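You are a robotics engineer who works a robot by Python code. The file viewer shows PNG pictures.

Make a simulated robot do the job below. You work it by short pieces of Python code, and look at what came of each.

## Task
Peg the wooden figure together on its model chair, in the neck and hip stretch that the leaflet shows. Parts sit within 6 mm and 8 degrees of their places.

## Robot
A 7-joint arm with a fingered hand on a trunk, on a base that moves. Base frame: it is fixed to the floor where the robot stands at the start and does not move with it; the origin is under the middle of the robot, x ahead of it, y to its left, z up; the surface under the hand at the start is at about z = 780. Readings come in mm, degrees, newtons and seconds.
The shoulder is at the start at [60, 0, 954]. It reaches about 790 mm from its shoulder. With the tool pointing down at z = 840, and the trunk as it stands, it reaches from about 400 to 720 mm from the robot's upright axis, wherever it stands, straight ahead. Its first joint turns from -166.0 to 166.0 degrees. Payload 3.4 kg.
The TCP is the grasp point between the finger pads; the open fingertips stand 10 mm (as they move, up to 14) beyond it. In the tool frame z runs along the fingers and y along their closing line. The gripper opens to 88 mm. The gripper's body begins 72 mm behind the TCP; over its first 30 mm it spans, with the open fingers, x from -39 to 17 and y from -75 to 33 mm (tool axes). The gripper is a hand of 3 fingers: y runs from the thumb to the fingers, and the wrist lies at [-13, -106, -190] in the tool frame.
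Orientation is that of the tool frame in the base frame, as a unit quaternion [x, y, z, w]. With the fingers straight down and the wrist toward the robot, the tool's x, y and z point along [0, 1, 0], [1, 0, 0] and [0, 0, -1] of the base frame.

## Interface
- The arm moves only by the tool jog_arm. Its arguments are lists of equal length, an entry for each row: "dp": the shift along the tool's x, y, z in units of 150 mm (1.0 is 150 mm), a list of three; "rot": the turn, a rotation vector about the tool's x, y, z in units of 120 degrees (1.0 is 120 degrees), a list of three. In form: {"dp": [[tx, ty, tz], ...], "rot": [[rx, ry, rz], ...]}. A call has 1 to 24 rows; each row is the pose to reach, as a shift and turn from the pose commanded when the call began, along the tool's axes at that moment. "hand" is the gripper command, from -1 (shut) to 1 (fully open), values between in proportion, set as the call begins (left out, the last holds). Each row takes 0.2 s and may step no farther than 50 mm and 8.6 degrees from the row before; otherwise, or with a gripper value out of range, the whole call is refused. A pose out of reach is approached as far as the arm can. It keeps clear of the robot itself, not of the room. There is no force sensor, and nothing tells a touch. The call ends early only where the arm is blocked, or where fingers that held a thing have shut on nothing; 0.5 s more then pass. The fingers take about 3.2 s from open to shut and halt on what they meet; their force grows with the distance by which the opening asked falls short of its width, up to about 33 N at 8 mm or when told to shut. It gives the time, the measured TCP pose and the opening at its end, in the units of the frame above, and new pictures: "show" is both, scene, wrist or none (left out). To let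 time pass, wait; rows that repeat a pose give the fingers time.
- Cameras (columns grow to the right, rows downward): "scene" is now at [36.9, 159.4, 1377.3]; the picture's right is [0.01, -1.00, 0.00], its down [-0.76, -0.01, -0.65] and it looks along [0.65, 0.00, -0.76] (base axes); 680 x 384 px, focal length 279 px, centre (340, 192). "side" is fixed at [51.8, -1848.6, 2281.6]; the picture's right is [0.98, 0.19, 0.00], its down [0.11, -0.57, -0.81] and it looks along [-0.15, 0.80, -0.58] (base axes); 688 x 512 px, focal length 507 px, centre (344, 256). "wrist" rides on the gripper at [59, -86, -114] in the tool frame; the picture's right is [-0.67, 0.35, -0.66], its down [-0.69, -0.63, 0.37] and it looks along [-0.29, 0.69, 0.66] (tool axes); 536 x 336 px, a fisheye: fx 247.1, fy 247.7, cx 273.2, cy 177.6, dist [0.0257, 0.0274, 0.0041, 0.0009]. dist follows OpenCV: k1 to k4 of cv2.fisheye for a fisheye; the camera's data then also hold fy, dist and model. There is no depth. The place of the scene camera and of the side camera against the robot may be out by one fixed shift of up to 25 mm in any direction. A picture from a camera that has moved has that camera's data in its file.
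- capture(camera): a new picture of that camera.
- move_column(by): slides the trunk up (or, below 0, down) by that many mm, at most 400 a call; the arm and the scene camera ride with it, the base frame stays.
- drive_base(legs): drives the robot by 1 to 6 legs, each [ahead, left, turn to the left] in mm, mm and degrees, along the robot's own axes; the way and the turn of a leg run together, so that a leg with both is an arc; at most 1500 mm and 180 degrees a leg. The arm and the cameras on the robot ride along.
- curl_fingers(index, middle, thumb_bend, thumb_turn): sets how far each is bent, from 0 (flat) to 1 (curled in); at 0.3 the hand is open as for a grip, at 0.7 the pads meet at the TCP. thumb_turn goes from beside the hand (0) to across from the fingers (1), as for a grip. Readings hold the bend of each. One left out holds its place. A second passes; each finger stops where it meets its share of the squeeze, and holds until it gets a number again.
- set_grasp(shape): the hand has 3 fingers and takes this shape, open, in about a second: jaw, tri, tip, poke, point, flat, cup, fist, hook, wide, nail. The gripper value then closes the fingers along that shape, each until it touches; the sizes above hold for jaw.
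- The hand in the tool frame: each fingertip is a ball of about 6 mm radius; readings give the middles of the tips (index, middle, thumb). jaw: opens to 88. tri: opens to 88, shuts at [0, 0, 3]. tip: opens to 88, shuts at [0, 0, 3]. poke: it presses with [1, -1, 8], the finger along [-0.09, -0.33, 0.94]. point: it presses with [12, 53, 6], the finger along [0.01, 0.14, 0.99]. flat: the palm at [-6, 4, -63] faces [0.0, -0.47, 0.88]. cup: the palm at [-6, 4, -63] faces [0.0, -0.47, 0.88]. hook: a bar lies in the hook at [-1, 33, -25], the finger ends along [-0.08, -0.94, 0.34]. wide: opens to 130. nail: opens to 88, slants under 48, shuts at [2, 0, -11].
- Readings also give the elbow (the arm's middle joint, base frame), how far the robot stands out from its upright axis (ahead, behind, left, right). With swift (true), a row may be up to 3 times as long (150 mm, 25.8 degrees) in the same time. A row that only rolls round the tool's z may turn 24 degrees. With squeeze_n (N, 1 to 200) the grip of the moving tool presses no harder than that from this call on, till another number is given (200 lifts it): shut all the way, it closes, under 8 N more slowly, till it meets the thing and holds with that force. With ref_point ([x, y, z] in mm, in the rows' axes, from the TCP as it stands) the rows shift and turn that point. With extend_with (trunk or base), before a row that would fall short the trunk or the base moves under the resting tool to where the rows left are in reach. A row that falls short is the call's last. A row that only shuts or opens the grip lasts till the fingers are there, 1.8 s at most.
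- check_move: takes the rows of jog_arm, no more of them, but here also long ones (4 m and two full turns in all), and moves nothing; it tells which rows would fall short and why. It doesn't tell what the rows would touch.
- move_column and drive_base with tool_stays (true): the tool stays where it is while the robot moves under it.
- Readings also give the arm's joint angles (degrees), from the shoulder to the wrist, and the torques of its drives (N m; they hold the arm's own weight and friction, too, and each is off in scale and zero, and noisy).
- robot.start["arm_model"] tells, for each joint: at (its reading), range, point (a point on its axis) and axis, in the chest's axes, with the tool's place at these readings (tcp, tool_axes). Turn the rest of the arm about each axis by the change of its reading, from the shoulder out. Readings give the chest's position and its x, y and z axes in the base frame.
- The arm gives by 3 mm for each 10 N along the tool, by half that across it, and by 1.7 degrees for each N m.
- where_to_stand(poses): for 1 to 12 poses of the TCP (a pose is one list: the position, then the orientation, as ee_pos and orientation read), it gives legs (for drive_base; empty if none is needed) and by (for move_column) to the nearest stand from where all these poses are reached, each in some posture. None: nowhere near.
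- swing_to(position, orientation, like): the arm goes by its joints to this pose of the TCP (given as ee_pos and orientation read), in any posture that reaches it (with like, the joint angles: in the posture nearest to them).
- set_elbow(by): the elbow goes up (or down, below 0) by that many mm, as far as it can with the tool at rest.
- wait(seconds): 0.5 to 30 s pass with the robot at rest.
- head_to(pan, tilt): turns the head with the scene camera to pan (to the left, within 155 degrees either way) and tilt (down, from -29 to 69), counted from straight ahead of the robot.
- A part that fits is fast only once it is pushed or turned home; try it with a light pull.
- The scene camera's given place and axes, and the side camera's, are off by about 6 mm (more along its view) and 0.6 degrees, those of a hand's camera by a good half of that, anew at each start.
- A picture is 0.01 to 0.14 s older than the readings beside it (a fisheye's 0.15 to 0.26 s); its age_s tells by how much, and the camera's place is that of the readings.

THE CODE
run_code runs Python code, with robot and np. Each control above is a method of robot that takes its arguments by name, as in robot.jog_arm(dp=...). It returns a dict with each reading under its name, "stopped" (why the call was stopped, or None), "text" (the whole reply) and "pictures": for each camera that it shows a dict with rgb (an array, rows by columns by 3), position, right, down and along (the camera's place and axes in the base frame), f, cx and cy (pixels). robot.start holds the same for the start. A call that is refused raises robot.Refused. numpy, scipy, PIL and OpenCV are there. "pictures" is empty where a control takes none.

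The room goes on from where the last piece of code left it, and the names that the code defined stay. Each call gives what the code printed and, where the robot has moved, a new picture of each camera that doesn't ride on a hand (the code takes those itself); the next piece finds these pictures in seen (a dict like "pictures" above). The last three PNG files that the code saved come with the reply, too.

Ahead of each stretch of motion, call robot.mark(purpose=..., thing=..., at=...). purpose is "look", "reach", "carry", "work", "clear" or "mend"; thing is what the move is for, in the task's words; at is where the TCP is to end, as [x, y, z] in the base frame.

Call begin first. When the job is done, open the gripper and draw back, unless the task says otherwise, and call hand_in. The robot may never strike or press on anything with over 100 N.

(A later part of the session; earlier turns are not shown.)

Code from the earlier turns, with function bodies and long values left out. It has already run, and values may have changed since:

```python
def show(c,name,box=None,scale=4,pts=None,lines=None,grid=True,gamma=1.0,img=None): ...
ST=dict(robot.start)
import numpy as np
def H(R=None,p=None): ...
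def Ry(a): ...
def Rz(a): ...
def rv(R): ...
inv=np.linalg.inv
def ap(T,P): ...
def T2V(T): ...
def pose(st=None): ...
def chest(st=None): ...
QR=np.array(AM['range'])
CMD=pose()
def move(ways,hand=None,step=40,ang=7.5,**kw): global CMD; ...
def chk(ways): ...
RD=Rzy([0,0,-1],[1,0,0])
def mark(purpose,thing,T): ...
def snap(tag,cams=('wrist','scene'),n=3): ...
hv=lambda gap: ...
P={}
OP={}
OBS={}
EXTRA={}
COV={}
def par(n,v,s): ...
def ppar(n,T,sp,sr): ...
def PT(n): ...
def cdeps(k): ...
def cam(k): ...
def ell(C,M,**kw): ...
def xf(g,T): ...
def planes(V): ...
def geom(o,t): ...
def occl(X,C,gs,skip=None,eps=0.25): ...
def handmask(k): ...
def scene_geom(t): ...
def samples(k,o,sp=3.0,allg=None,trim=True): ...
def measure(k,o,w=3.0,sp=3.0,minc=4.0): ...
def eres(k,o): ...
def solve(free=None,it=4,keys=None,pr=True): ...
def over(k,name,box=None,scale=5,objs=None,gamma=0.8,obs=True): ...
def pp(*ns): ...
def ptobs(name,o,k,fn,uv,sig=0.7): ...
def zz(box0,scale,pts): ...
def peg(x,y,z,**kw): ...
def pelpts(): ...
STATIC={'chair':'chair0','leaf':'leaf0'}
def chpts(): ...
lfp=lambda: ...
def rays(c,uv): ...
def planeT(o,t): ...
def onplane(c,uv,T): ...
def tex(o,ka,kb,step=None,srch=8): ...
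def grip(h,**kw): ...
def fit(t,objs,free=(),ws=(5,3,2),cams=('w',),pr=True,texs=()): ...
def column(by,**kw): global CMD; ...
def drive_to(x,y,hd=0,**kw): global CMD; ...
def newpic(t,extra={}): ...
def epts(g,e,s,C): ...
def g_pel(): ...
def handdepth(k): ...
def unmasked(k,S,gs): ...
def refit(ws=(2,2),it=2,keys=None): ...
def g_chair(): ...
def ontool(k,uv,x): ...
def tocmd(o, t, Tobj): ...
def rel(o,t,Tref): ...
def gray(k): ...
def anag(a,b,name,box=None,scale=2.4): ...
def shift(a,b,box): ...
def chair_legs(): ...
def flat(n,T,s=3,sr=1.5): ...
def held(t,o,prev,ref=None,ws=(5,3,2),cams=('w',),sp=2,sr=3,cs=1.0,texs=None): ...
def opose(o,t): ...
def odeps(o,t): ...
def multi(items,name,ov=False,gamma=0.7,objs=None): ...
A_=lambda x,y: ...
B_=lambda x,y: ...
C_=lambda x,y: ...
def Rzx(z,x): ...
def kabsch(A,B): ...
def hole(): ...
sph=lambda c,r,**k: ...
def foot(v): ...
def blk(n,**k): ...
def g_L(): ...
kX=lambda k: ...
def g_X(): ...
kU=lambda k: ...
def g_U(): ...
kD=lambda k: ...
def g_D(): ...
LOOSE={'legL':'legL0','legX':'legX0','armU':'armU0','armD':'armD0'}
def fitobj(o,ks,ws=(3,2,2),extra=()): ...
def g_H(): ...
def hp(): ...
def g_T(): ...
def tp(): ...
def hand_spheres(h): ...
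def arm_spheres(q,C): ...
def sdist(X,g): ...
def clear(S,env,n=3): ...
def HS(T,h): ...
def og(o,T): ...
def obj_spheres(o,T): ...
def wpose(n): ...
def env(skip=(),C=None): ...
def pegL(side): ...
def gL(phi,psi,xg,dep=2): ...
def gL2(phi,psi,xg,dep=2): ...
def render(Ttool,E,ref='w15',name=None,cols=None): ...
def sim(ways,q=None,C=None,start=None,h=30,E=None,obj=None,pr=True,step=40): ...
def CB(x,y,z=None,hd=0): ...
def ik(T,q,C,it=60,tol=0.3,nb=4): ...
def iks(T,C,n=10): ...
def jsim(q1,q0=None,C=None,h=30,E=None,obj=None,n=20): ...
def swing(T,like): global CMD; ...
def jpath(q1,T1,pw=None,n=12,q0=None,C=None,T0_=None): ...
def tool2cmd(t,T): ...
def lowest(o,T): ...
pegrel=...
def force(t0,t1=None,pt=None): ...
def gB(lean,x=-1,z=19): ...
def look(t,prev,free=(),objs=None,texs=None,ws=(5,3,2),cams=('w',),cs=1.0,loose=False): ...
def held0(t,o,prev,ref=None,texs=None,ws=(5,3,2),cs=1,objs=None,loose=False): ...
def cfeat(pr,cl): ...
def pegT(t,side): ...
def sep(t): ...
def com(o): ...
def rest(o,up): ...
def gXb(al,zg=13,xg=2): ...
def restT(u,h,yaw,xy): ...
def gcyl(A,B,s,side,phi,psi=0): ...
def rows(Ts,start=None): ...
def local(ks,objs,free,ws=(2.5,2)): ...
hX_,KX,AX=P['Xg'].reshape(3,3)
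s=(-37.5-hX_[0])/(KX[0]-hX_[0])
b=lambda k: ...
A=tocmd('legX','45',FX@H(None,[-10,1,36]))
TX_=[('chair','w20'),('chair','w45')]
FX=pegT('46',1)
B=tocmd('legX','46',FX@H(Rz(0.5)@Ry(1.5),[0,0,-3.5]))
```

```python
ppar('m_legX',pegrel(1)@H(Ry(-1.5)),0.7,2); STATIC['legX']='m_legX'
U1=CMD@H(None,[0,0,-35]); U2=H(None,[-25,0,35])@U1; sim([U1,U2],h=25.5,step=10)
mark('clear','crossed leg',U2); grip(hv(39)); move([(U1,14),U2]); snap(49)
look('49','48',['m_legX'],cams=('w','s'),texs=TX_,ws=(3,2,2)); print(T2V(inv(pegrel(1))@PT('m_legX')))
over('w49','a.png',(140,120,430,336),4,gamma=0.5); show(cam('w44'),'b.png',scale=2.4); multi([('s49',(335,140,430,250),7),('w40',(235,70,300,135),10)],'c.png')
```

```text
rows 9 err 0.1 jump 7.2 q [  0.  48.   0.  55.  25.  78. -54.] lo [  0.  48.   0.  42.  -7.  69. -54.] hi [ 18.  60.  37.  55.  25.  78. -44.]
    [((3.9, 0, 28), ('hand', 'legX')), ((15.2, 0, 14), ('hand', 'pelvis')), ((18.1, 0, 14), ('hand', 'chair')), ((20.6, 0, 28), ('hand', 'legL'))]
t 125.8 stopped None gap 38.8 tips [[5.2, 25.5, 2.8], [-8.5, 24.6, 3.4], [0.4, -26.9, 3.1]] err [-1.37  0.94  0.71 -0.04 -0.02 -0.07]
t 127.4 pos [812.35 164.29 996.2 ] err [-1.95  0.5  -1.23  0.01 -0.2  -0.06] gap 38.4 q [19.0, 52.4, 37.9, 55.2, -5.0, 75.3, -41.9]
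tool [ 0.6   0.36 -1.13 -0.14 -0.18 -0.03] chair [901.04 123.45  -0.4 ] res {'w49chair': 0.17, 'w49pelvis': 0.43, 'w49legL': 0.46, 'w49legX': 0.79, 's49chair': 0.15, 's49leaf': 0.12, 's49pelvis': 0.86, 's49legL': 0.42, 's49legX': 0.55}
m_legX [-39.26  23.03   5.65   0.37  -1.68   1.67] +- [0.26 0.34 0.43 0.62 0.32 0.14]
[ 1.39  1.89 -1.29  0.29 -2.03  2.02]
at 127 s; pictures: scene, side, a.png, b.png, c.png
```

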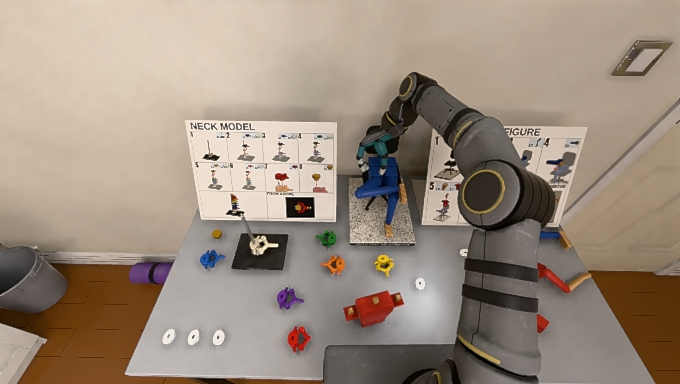

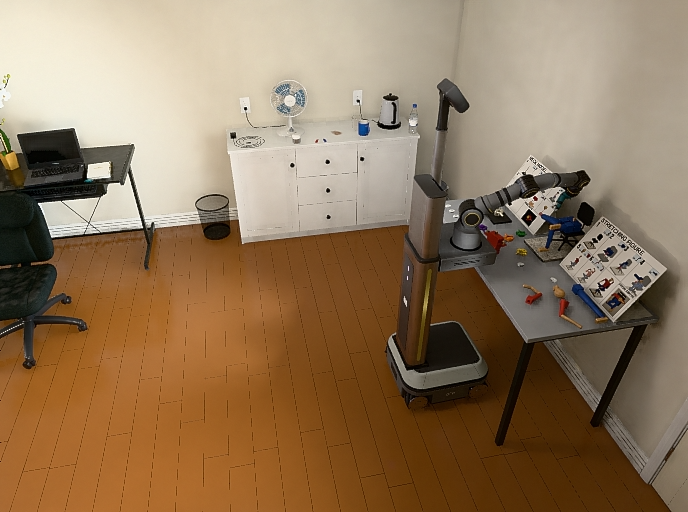

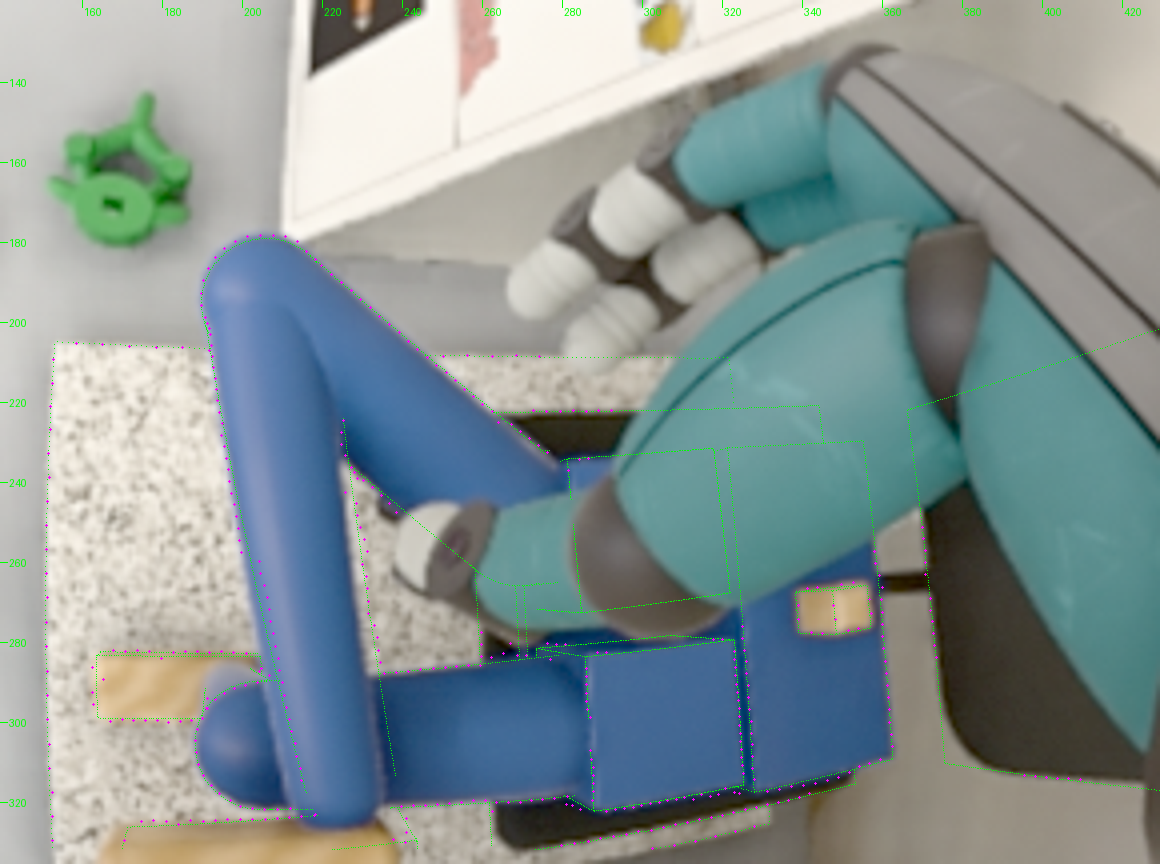

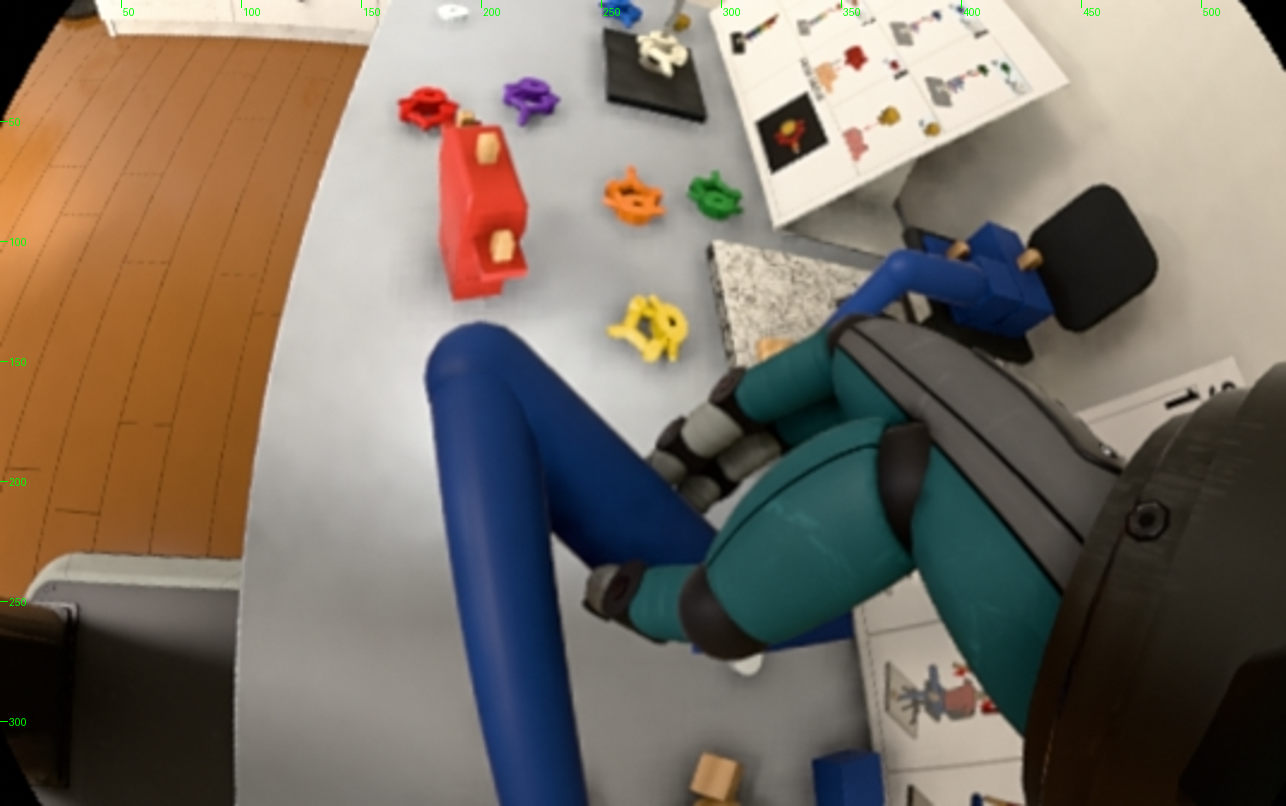

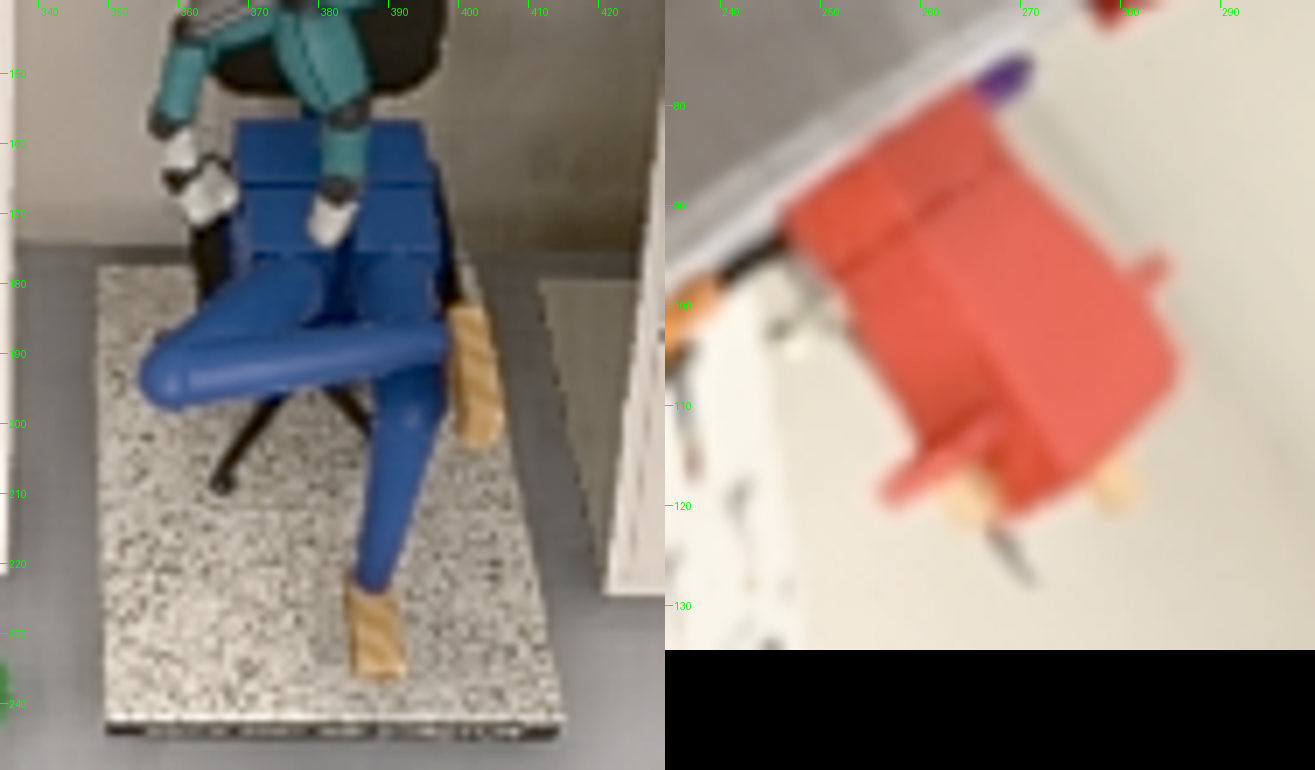

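```python
ppar('m_legX',pegrel(1)@H(Rz(-1)@Ry(-1.5)),0.7,2); local(['w49','s49'],['legX'],[],ws=(4,3,2)); print(T2V(inv(pegrel(1))@PT('m_legX')))
gT=H(RD,[0.5,1.5,88]); G=PT('torso0')@gT; PRE=H(None,[0,0,62])@G
mark('reach','torso',G)
drive_to(110,90)
q=sim([PRE,G],h=34); r=chk([PRE,G])
if 'every row' in r['text']:
    move([PRE],hand=hv(56)); snap(50); newpic('50',LOOSE)
    fit('50',['torso','chair','leaf'],ws=(4,3,2),texs=[('chair','w20'),('leaf','w3')]); print(P['tool50'])
    over('w50','a.png',(120,150,300,336),6,gamma=0.8); show(cam('w50'),'b.png',scale=2.4)
```

```text
{('w49', 'legX'): 0.6, ('s49', 'legX'): 0.69}
[ 0.82 -0.22  0.47 -1.93 -3.65  0.28]
drive None [671.3  165.13 996.6 ] [ 110.94   90.83 1082.9    -0.03   -0.01    0.29] 38.4 [19.0, 52.4, 37.9, 55.1, -5.0, 75.5, -41.9]
rows 8 err 0.2 jump 80.7 q [ -32.   14.  -22.  143.  153.   15. -154.] lo [ -32.   -1.  -22.   55.   -5.    3. -154.] hi [ 23.  52.  38. 143. 153.  76. -42.]
    [((5.7, 7, 14), ('hand', 'torso'))]
every row is in reach
fingertips at the last pose, as now bent (base frame): [[418.0, 389.0, 867.0], [427.0, 378.0, 866.0], [381.0, 354.0, 867.0]]
t 131.2 pos [516.17 174.43 932.7 ] err [-0.61 -0.26  1.34 -0.07  0.08 -0.19] gap 56.6 q [47.9, -1.7, 57.7, 142.4, 66.6, 4.3, -69.5]
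{('w50', 'torso'): (191, 0.48), ('w50', 'chair'): (49, 0.3), ('w50', 'leaf'): (14, 0.82)}
[ 0.04  0.87  0.12 -0.11  0.06 -0.03]
at 131 s; pictures: scene, side, a.png, b.png
```

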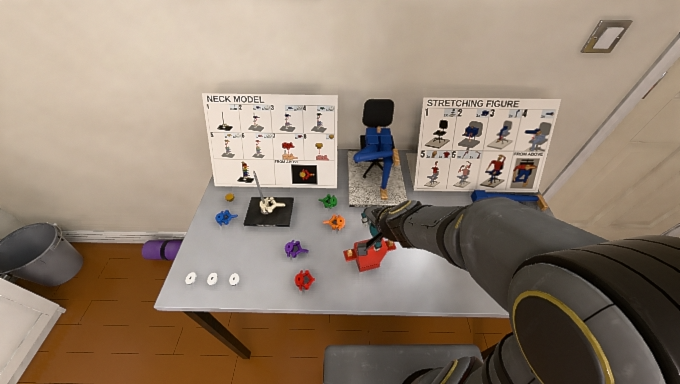

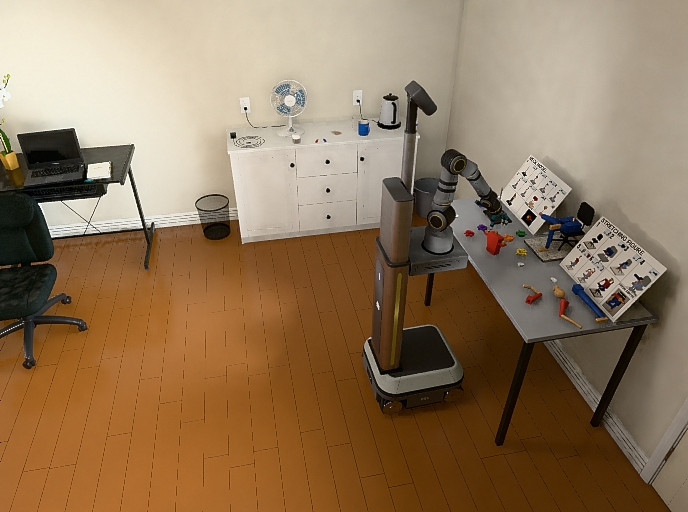

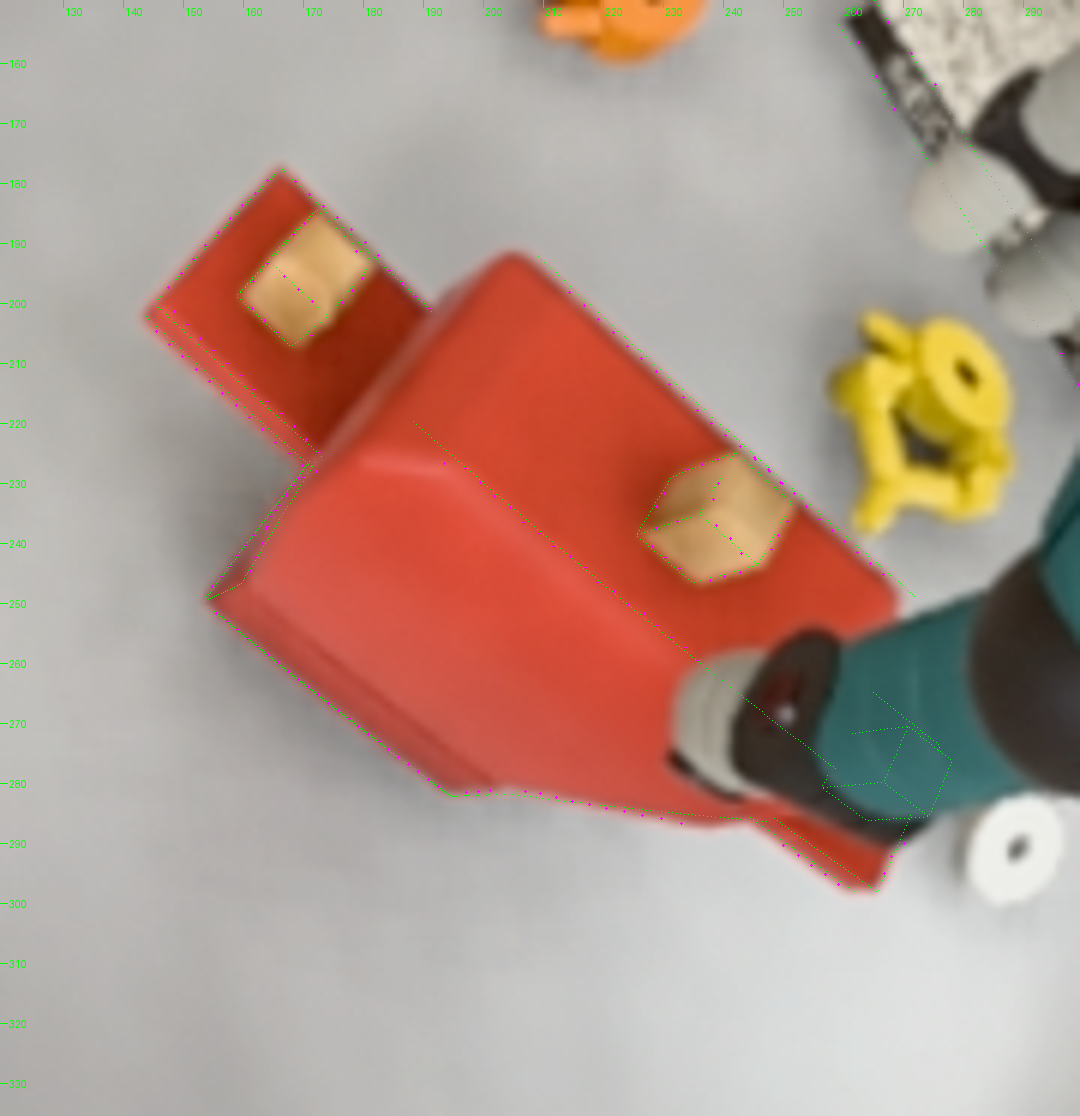

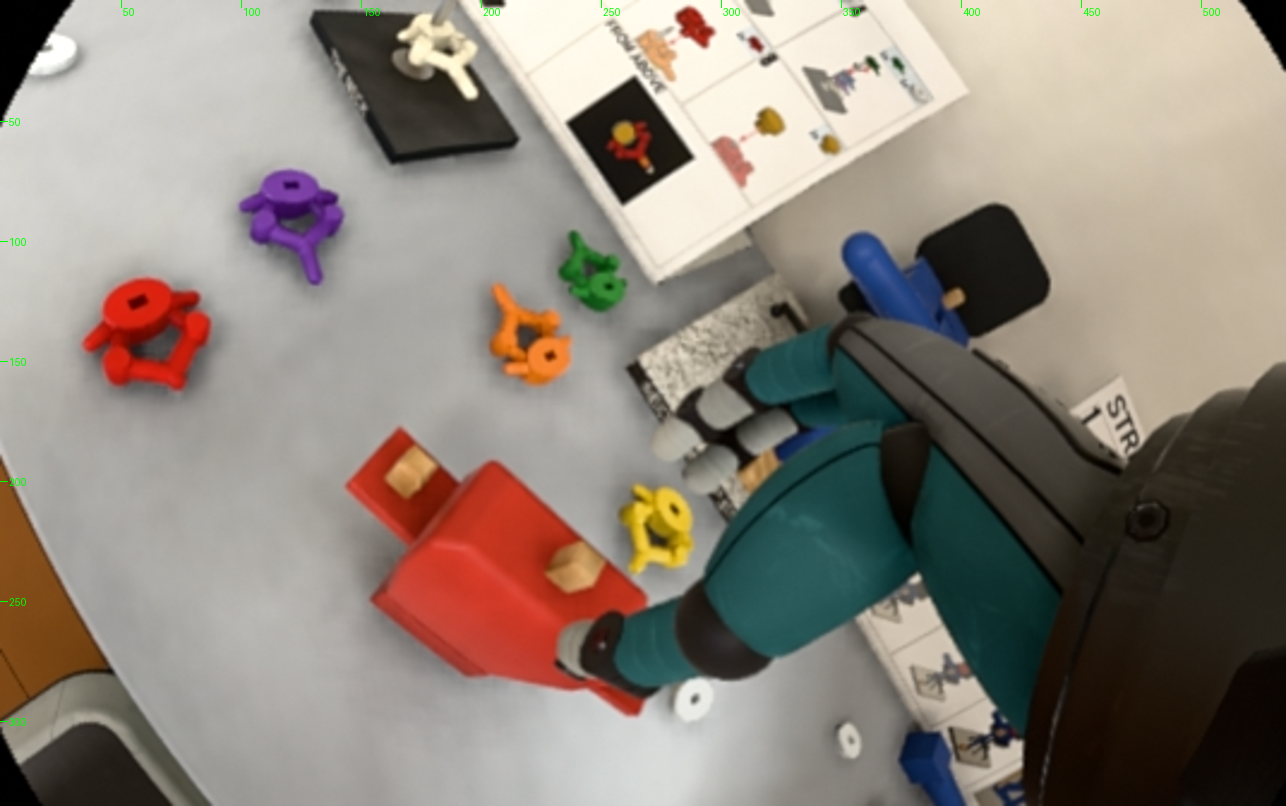

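```python
ppar('torso0',PT('torso0'),[3,3,3],[.05,.05,2]); EXTRA['zt2']=(lambda:np.array([PT('torso0')[2,3]-P['zt'][0]])/0.3,['torso0','zt'],False)
local(['w50','w44','w40','w1','s1','s0','s6','s50'],['torso'],['tor','toff'],ws=(2.5,2,2))
pp('tor','toff','torso0'); print(P['tool50'])
multi([('w50',(130,165,290,310),5),('w44',(170,35,235,135),7)],'a.png',True,objs=['torso']); multi([('w40',(235,70,300,135),10),('w1',(0,145,60,225),8)],'b.png',True,objs=['torso'])
```

```text
{('w50', 'torso'): 0.28, ('w44', 'torso'): 0.24, ('w40', 'torso'): 0.31, ('w1', 'torso'): 0.46, ('s1', 'torso'): 0.17, ('s0', 'torso'): 0.15, ('s6', 'torso'): 0.19, ('s50', 'torso'): 0.11}
tor [ 17.61  28.53  25.4   20.96  39.28  88.82  14.16  36.   106.89  13.34  67.49  81.     7.57  55.08] +- [0.23 0.15 2.36 0.55 1.35 7.38 0.12 4.   0.41 0.09 0.13 0.32 0.31 0.2 ]
toff [0.95 0.23 0.1 ] +- [0.32 0.27 0.34]
torso0 [516.38 173.13 780.67   0.03   0.02  14.92] +- [0.24 0.15 0.23 0.05 0.05 0.08]
[-0.01  0.68  0.18 -0.07  0.03 -0.02]
at 131 s; pictures: a.png, b.png
```

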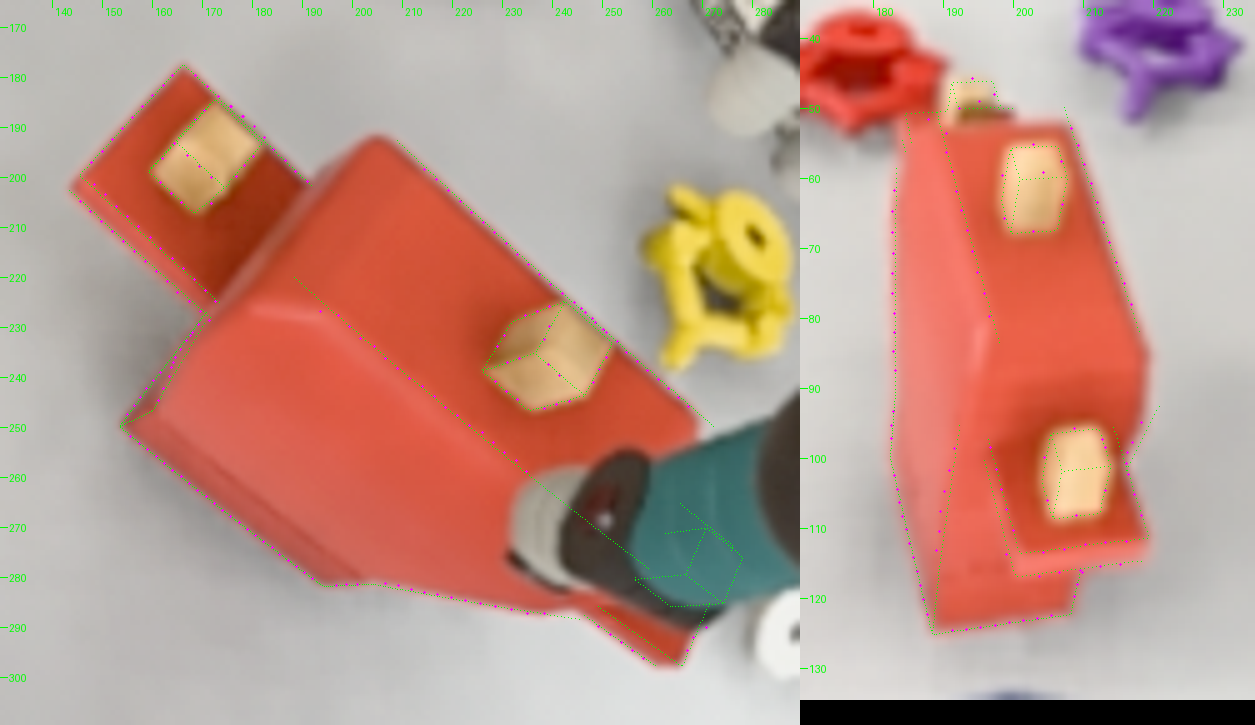

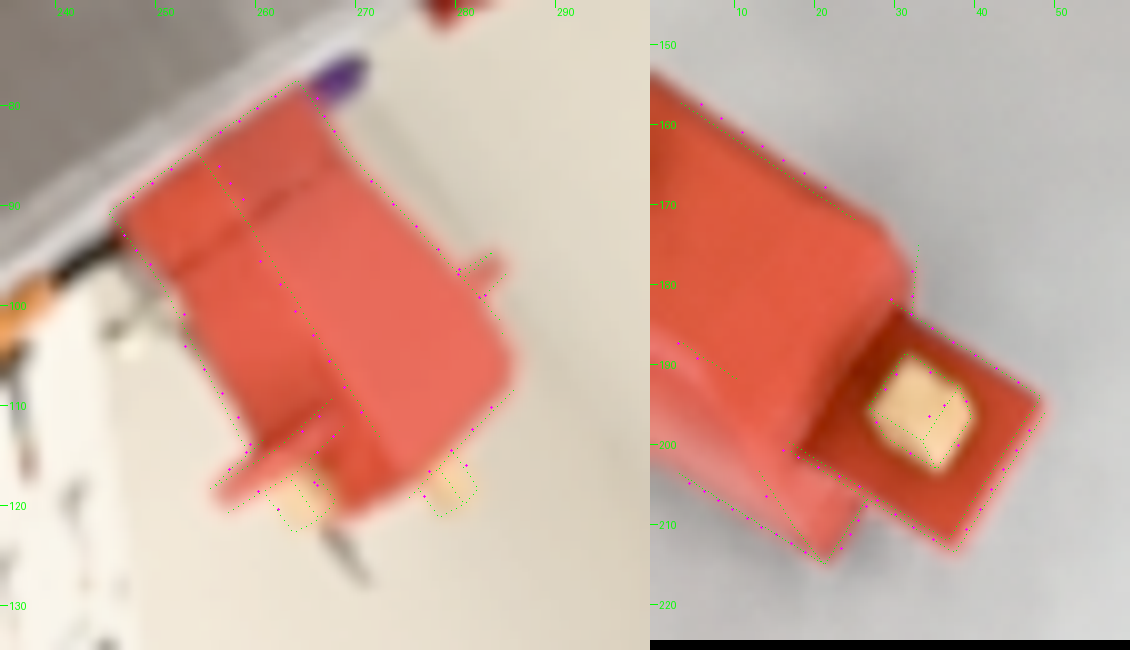

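```python
par('toff',[0,0,0],0.02); solve(['tor','torso0','tool50'],pr=False)
gT=H(RD,[0.8,1.2,83]); G=PT('torso0')@gT; Gc=tool2cmd('50',G)
move([(H(None,[0,0,25])@Gc,21),(Gc,12)]); snap(51,('wrist',)); newpic('51',LOOSE)
fit('51',['torso','chair'],ws=(4,3,2),pr=False); print(T2V(inv(PT('tool51'))@PT('torso0')@gT))
grip(-1,squeeze_n=25)
def pegtop(): return PT('m_pelvis')@H(None,[0,0,P['pel'][3]])
FT=wpose(STATIC['chair'])@pegtop(); mark('carry','torso onto the pelvis',FT@gT)
move([(H(None,[0,0,30])@CMD,10),H(None,[30,0,110])@CMD]); snap(52)
LOOSE.pop('torso'); ppar('h_torso52',H(None,[0,-1.5,0])@inv(gT),2,3); newpic('52',{**LOOSE,'torso':'h_torso52'})
fit('52',['torso','chair'],['h_torso52'],ws=(7,4,2,2),cams=('w','s')); print(P['h_torso52'])
over('w52','a.png',(150,100,340,320),4.5);
```

```text
t 133.3 pos [517.61 173.47 864.3 ] err [ 0.1  -0.2   1.35 -0.02 -0.03 -0.16] gap 56.6 q [57.6, 36.8, 67.4, 142.6, 50.7, -27.5, -75.7]
[ 0.72 -0.73  1.82  0.11  0.06 -0.2 ]
t 135.0 stopped None gap 31.6 tips [[4.0, 23.2, 3.4], [-9.2, 22.5, 3.0], [-0.1, -24.5, 3.7]] err [-0.14  0.23  1.35 -0.09  0.06 -0.11]
t 137.8 pos [547.99 173.62 973.7 ] err [ 0.49 -0.05  0.75 -0.09  0.06 -0.11] gap 31.1 q [82.0, 23.6, 96.9, 133.5, 116.4, -21.4, -131.9]
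{('w52', 'torso'): (252, 0.31), ('w52', 'chair'): (30, 0.21), ('s52', 'torso'): (30, 0.08), ('s52', 'chair'): (61, 0.2)}
{('w52', 'torso'): (252, 0.31), ('w52', 'chair'): (30, 0.21), ('s52', 'torso'): (30, 0.08), ('s52', 'chair'): (61, 0.2)}
[ 1.02  0.6  -0.16 -0.04  0.01 -0.12]
at 138 s; pictures: scene, side, a.png
```

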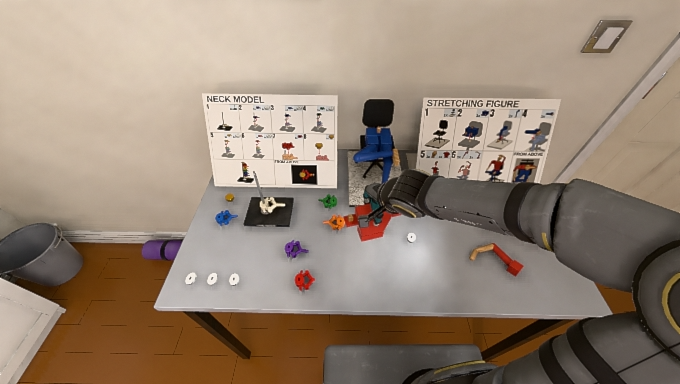

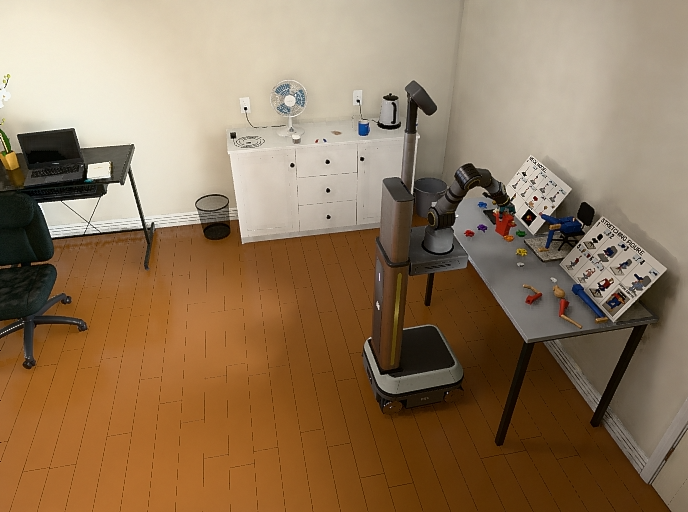

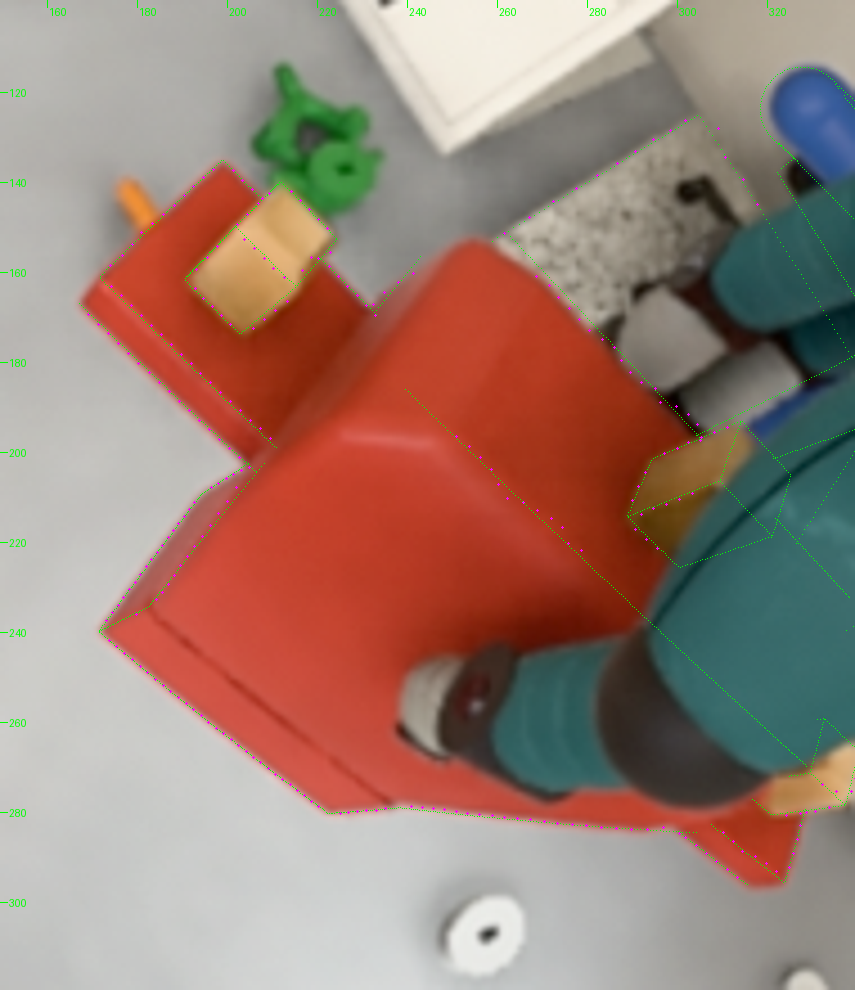

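```python
local(['w50','w51','w52','w44'],['torso'],['tor'],ws=(2,)); pp('tor')
gh=inv(PT('h_torso52')); C2=CB(255,90); sh=C2[:3,3]-chest()[:3,3]
Tp=H(None,[-55,-30,45])@FT@gh; P0=H(None,-sh)@Tp
q1,e=ik(P0,[0,20,0,80,0,40,0],chest(),nb=20); print(q1,e)
tr=jsim(q1,h=25,obj=('torso',inv(gh))); print([round(np.linalg.norm(rv(t[:3,:3]@P0[:3,:3].T))) for t in tr])
```

```text
{('w50', 'torso'): 0.28, ('w51', 'torso'): 0.18, ('w52', 'torso'): 0.2, ('w44', 'torso'): 0.37}
tor [ 17.76  28.53  26.79  19.88  39.48  86.78  13.93  36.14 107.47  13.18  67.4   81.22   8.16  54.83] +- [0.11 0.08 1.35 0.39 1.27 7.41 0.1  4.   0.24 0.05 0.09 0.22 0.12 0.11]
[ 1.29 19.79 -0.   86.95  0.2  36.67 -0.25] 1.4862414696833401e-08
[[549.0, 173.0, 973.0], [626.0, 179.0, 1002.0], [672.0, 185.0, 1024.0], [692.0, 181.0, 1033.0], [699.0, 152.0, 1040.0], [704.0, 94.0, 1070.0]]
    [((27.6, 18, 4), ('obj', 'legX')), ((53.9, 17, 4), ('obj', 'legL'))]
[16, 15, 15, 16, 18, 20, 22, 24, 25, 26, 26, 26, 25, 24, 22, 20, 17, 14, 10, 5, 0]
at 138 s; pictures: none, as the robot has not moved
```

```python
Tp=H(None,[-105,-25,55])@FT@gh; P0=H(None,-sh)@Tp
q1,e=ik(P0,[0,20,0,80,0,40,0],chest(),nb=20); tr=jsim(q1,h=25,obj=('torso',inv(gh)))
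swing(P0,q1); drive_to(255,90); snap(53)
TX_=[('chair','w20'),('chair','w6')]
held('53','torso','52',ref=pegtop(),ws=(5,3,2),texs=TX_,cs=0.7,cams=('w','s'),sp=1,sr=1)
over('w53','a.png',(100,60,400,336),4);
```

```text
[[549.0, 173.0, 973.0], [611.0, 179.0, 989.0], [645.0, 188.0, 1007.0], [657.0, 186.0, 1023.0], [657.0, 158.0, 1042.0], [654.0, 99.0, 1080.0]]
    []
Traceback (most recent call last):
  File "code99", line 4, in <module>
    swing(P0,q1); drive_to(255,90); snap(53)
    ~~~~~^^^^^^^
  File "code47", line 14, in swing
    B=BT@T; r=robot.swing_to(position=B[:3,3].tolist(),orientation=Rot.from_matrix(B[:3,:3]).as_quat().tolist(),like=[float(v) for v in like]); note_state(r); CMD=T.copy()
              ~~~~~~~~~~~~~~^^^^^^^^^^^^^^^^^^^^^^^^^^^^^^^^^^^^^^^^^^^^^^^^^^^^^^^^^^^^^^^^^^^^^^^^^^^^^^^^^^^^^^^^^^^^^^^^^^^^^^^^^^^^^^^^^^
Refused: it found no way there; nothing moved
at 138 s; pictures: scene, side
```

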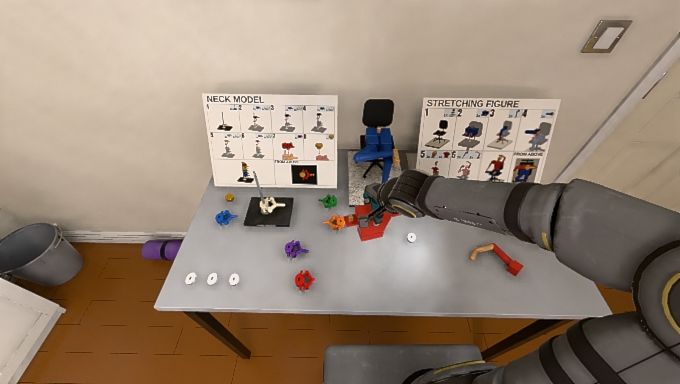

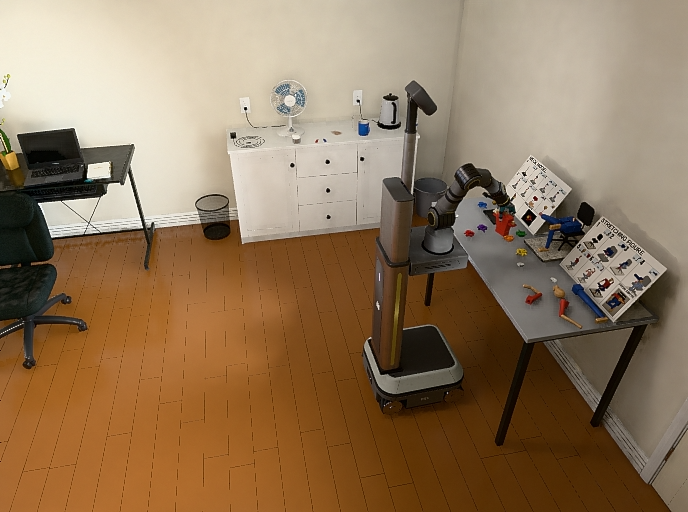

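```python
import inspect
print(np.round(pose(),2)); print(np.round(chest(),1))
print(np.round(P0,2)); print(np.round(FT,2)); print(np.round(gh,2)); print(np.round(pegtop(),2))
print({k:(v if k not in ('pictures','text') else None) for k,v in ST.items()})
```

```text
[[ -0.26   0.97   0.   547.99]
 [  0.97   0.26   0.   173.62]
 [  0.     0.    -1.   973.7 ]
 [  0.     0.     0.     1.  ]]
[[   1.    -0.    -0.   110.8]
 [   0.     1.     0.    90.9]
 [   0.    -0.     1.  1083.3]
 [   0.     0.     0.     1. ]]
[[   0.02    1.     -0.01  653.76]
 [   1.     -0.01    0.     99.45]
 [   0.     -0.01   -1.   1079.73]
 [   0.      0.      0.      1.  ]]
[[  1.     0.01   0.01 900.52]
 [ -0.01   1.    -0.   123.5 ]
 [ -0.01   0.     1.   941.94]
 [  0.     0.     0.     1.  ]]
[[ 0.    1.   -0.    1.88]
 [ 1.   -0.    0.    0.15]
 [ 0.   -0.   -1.   82.8 ]
 [ 0.    0.    0.    1.  ]]
[[ 1.    0.01  0.01 -0.53]
 [-0.01  1.   -0.    0.  ]
 [-0.01  0.    1.   40.41]
 [ 0.    0.    0.    1.  ]]
{'stopped': None, 'text': None, 't': 137.8, 'ee_pos': [430.0, 381.5, 973.7], 'orientation': [0.431, 0.903, 0.001, 0.0], 'finger_gap': 31.1, 'shape': 'jaw', 'bend': [0.55, 0.55, 0.55, 1.0], 'fingertips': [[3.8, 22.5, 3.4], [-9.2, 22.5, 3.0], [0.4, -26.6, 3.0]], 'joint angles': [82.0, 23.6, 96.9, 133.5, 116.4, -21.4, -131.9], 'joint torques': [-0.05, -2.56, 2.47, -4.84, -0.19, 0.46, -0.02], 'elbow': [201.3, 84.0, 1323.8], "joints allow a turn about the tool's z of": [110.0, -30.0], 'trunk travel left (down, up)': [-557.0, 33.0], 'robot x, y, heading': [66.4, 124.4, 24.1], 'stands out': [493.0, 257.0, 260.0, 275.0], 'chest position': [64.3, 128.1, 1083.3], 'chest axes': [[0.9115, 0.4113, 0.0003], [-0.4113, 0.9115, -0.0005], [-0.0005, 0.0003, 1.0]], 'head pan, tilt': [0.4, 49.5]}
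at 138 s; pictures: none, as the robot has not moved
```

```python
r=chk([P0])
q=sim([P0],h=31,obj=('torso',inv(gh)),E=env(('torso',)))
C2=CB(255,90)
P1=P0.copy(); P1[:3,3]+=C2[:3,3]-chest()[:3,3]
HV=H(np.eye(3),[0,0,19])@FT@gh
q2=sim([HV,H(np.eye(3),[0,0,-3])@FT@gh],q=q,C=C2,start=P1,h=31,obj=('torso',inv(gh)),E=env(('torso',),C2))
print([(j['range']) for j in robot.start['arm_model']['joints']] if 'joints' in robot.start['arm_model'] else robot.start['arm_model'].keys())
```

```text
every row is in reach
fingertips at the last pose, as now bent (base frame): [[576.0, 369.0, 1077.0], [582.0, 357.0, 1077.0], [533.0, 346.0, 1077.0]]
rows 5 err 0.2 jump 11.1 q [  58.   18.   67.  100.  150.  -38. -158.] lo [  58.   18.   67.  100.  116.  -38. -158.] hi [  82.   25.   97.  134.  150.  -21. -132.]
    []
rows 4 err 0.2 jump 17.3 q [  15.   38.   28.   73.  150.  -38. -159.] lo [  15.   18.   28.   71.  145.  -42. -159.] hi [  58.   38.   67.  100.  150.  -38. -156.]
    [((-3.0, 3, 1), ('obj', 'pelvis')), ((3.5, 3, 3), ('hand', 'chair')), ((3.9, 3, 18), ('obj', 'legL')), ((5.3, 3, 16), ('obj', 'legX')), ((25.5, 3, 17), ('obj', 'chairlegs')), ((30.1, 2, 112), ('obj', 'chair')), ((39.2, 2, 7), ('hand', 'wall'))]
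dict_keys(['at', 'range', 'point', 'axis', 'slides', 'tcp', 'tool_axes'])
at 138 s; pictures: scene, side
```

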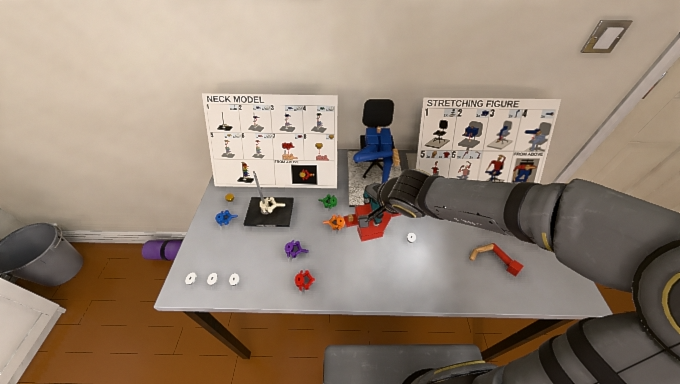

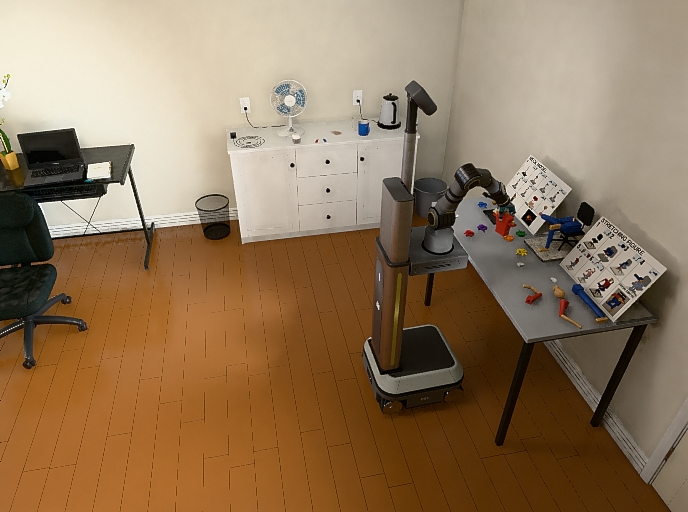

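```python
print(QR)
S=H(np.eye(3),chest()[:3,3]-C2[:3,3])
r=chk([P0,S@HV,S@H(np.eye(3),[0,0,-3])@FT@gh])
for a in (-8,8):
    r=chk([P0,S@HV,S@HV@H(Rz(a),[0,0,0])])
print(q1)
```

```text
[[-164.  164.]
 [ -84.  118.]
 [-147.  147.]
 [   2.  147.]
 [-164.  164.]
 [-115.  115.]
 [-172.  172.]]
every row is in reach
fingertips at the last pose, as now bent (base frame): [[662.0, 434.0, 1019.0], [668.0, 423.0, 1019.0], [619.0, 412.0, 1019.0]]
every row is in reach
fingertips at the last pose, as now bent (base frame): [[660.0, 437.0, 1041.0], [667.0, 426.0, 1041.0], [621.0, 409.0, 1041.0]]
every row is in reach
fingertips at the last pose, as now bent (base frame): [[663.0, 432.0, 1041.0], [667.0, 419.0, 1041.0], [618.0, 415.0, 1041.0]]
[ 0.66  8.45 -0.   99.99 -0.44 34.97  0.78]
at 138 s; pictures: scene, side
```

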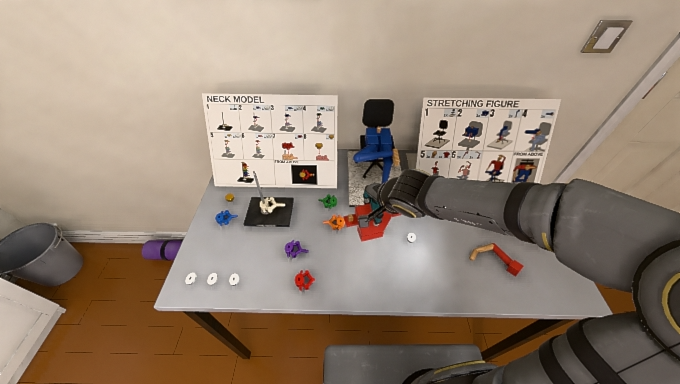

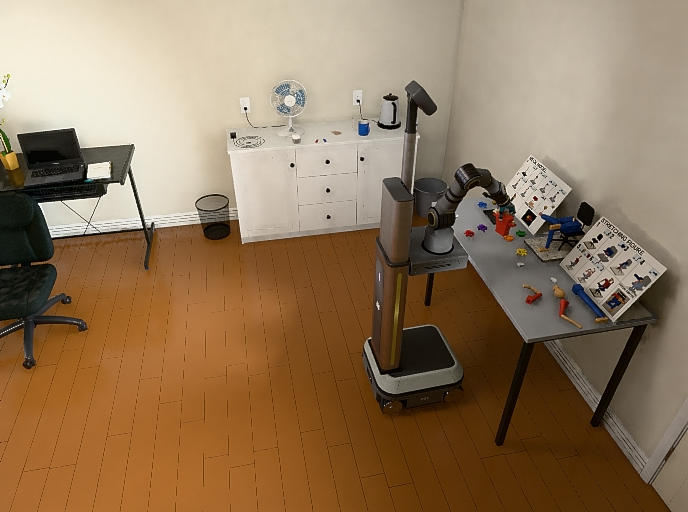

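```python
mark('carry','torso onto the pelvis',FT@gh)
r=move([P0])
if not r['stopped']:
    drive_to(255,90); snap(53)
    held('53','torso','52',ref=pegtop(),ws=(5,3,2),texs=[('chair','w20'),('chair','w6')],cs=0.7,cams=('w','s'),sp=1,sr=1)
    over('w53','a.png',None,2)
```

```text
t 139.3 pos [ 653.93   98.32 1080.6 ] err [ 0.17 -1.12  0.87  0.21  0.03 -0.14] gap 31.1 q [66.5, 33.3, 85.3, 99.4, 125.8, -47.8, -144.4]
drive None [ 797.6    96.97 1080.5 ] [ 255.76   90.6  1082.6    -0.02    0.01    0.29] 30.9 [66.6, 33.2, 85.4, 99.5, 125.8, -47.7, -144.3]
rel [-107.5   -25.76   55.38    0.27    0.32    0.08] slip [ 0.56 -0.63 -0.3   0.23  0.26 -0.33] tool [-0.73  0.26 -0.27] chair [902.51 123.27  -0.23] res {'w53torso': 0.43, 'w53chair': 0.2, 'w53leaf': 0.21, 'w53pelvis': 1.62, 'w53legL': 0.29, 'w53legX': 0.73, 's53torso': 0.4, 's53chair': 0.16, 's53leaf': 0.11, 's53pelvis': 0.7, 's53legL': 0.33, 's53legX': 0.6}
tq [0.21, -5.97, 4.19, -4.89, -0.21, 0.45, 0.01]
at 141 s; pictures: scene, side, a.png
```

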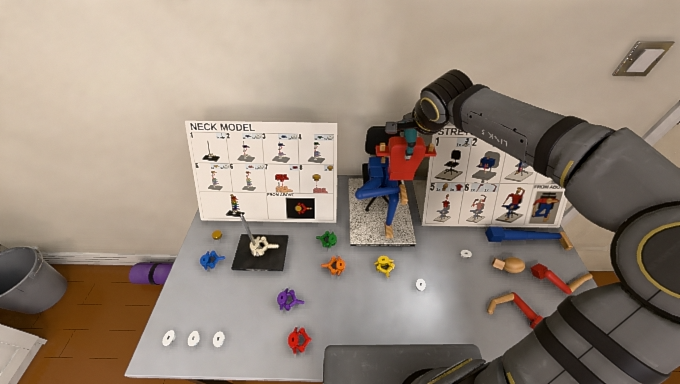

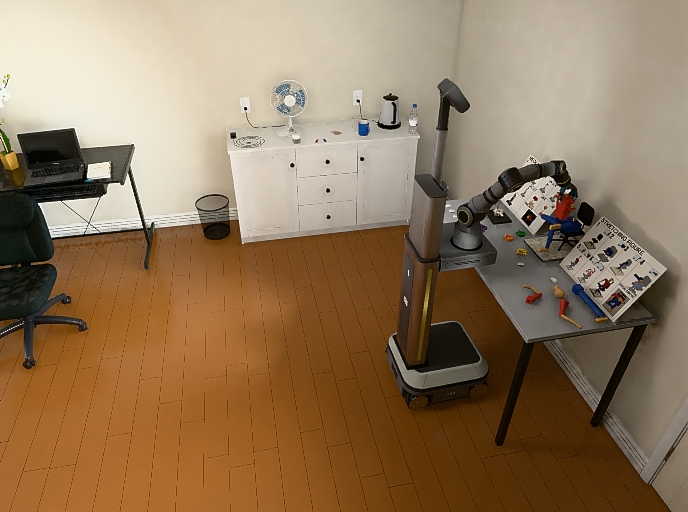

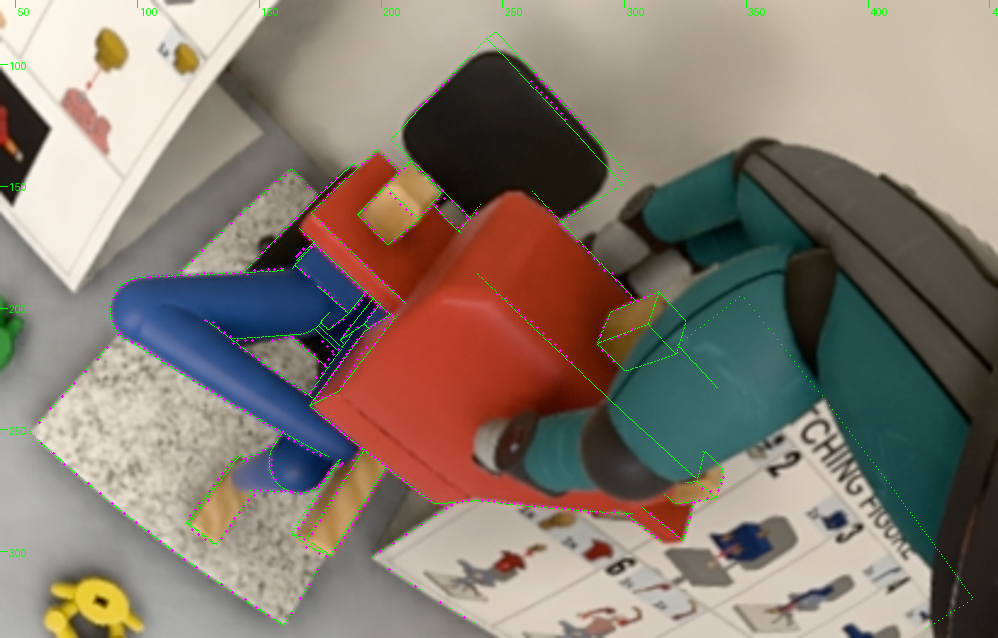

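```python
FT=opose('chair','53')@pegtop()
HV=tocmd('torso','53',FT@H(np.eye(3),[0,0,20]))
W1=tocmd('torso','53',FT@H(np.eye(3),[-25,-5,34]))
r=chk([W1,HV])
sim([W1,HV],h=31,obj=('torso',inv(gh)),E=env(('torso',)))
if 'every row' in r['text']:
    move([(W1,35),(HV,12)]); snap(54)
    held('54','torso','53',ref=pegtop(),ws=(5,3,2),texs=[('chair','w20'),('chair','w6')],cs=0.5,cams=('w','s'),sp=1,sr=1)
    over('w54','a.png',None,2); over('s54','b.png',(330,90,450,260),6)
```

```text
every row is in reach
fingertips at the last pose, as now bent (base frame): [[795.0, 493.0, 1042.0], [801.0, 481.0, 1042.0], [753.0, 470.0, 1042.0]]
rows 4 err 0.2 jump 12.1 q [  24.   40.   43.   71.  137.  -44. -154.] lo [  24.   32.   43.   71.  126.  -48. -154.] hi [  67.   40.   85.  100.  137.  -44. -144.]
    [((13.3, 3, 17), ('obj', 'pelvis')), ((16.5, 3, 0), ('hand', 'chair')), ((20.2, 3, 16), ('obj', 'legX')), ((21.2, 3, 18), ('obj', 'legL')), ((29.5, 3, 112), ('obj', 'chair')), ((37.6, 3, 7), ('hand', 'wall'))]
t 142.6 pos [ 904.92  123.63 1042.7 ] err [ 0.25  1.53 -1.8  -0.27  0.11  0.24] gap 30.9 q [33.8, 51.2, 66.0, 69.7, 114.7, -53.4, -146.1]
rel [-1.76  0.09 19.84 -0.13  0.24 -0.32] slip [-0.02 -0.4  -0.15  0.14  0.1   0.11] tool [-1.02 -0.74  1.06] chair [902.73 123.53  -0.01] res {'w54torso': 0.34, 'w54chair': 0.27, 'w54leaf': 0.29, 'w54pelvis': 0.43, 'w54legL': 0.61, 'w54legX': 0.78, 's54torso': 0.41, 's54chair': 0.15, 's54leaf': 0.16, 's54pelvis': 0.57, 's54legL': 0.49, 's54legX': 0.58}
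tq [-0.21, -11.81, 4.65, -4.2, -0.3, 0.54, 0.03]
at 143 s; pictures: scene, side, a.png, b.png
```

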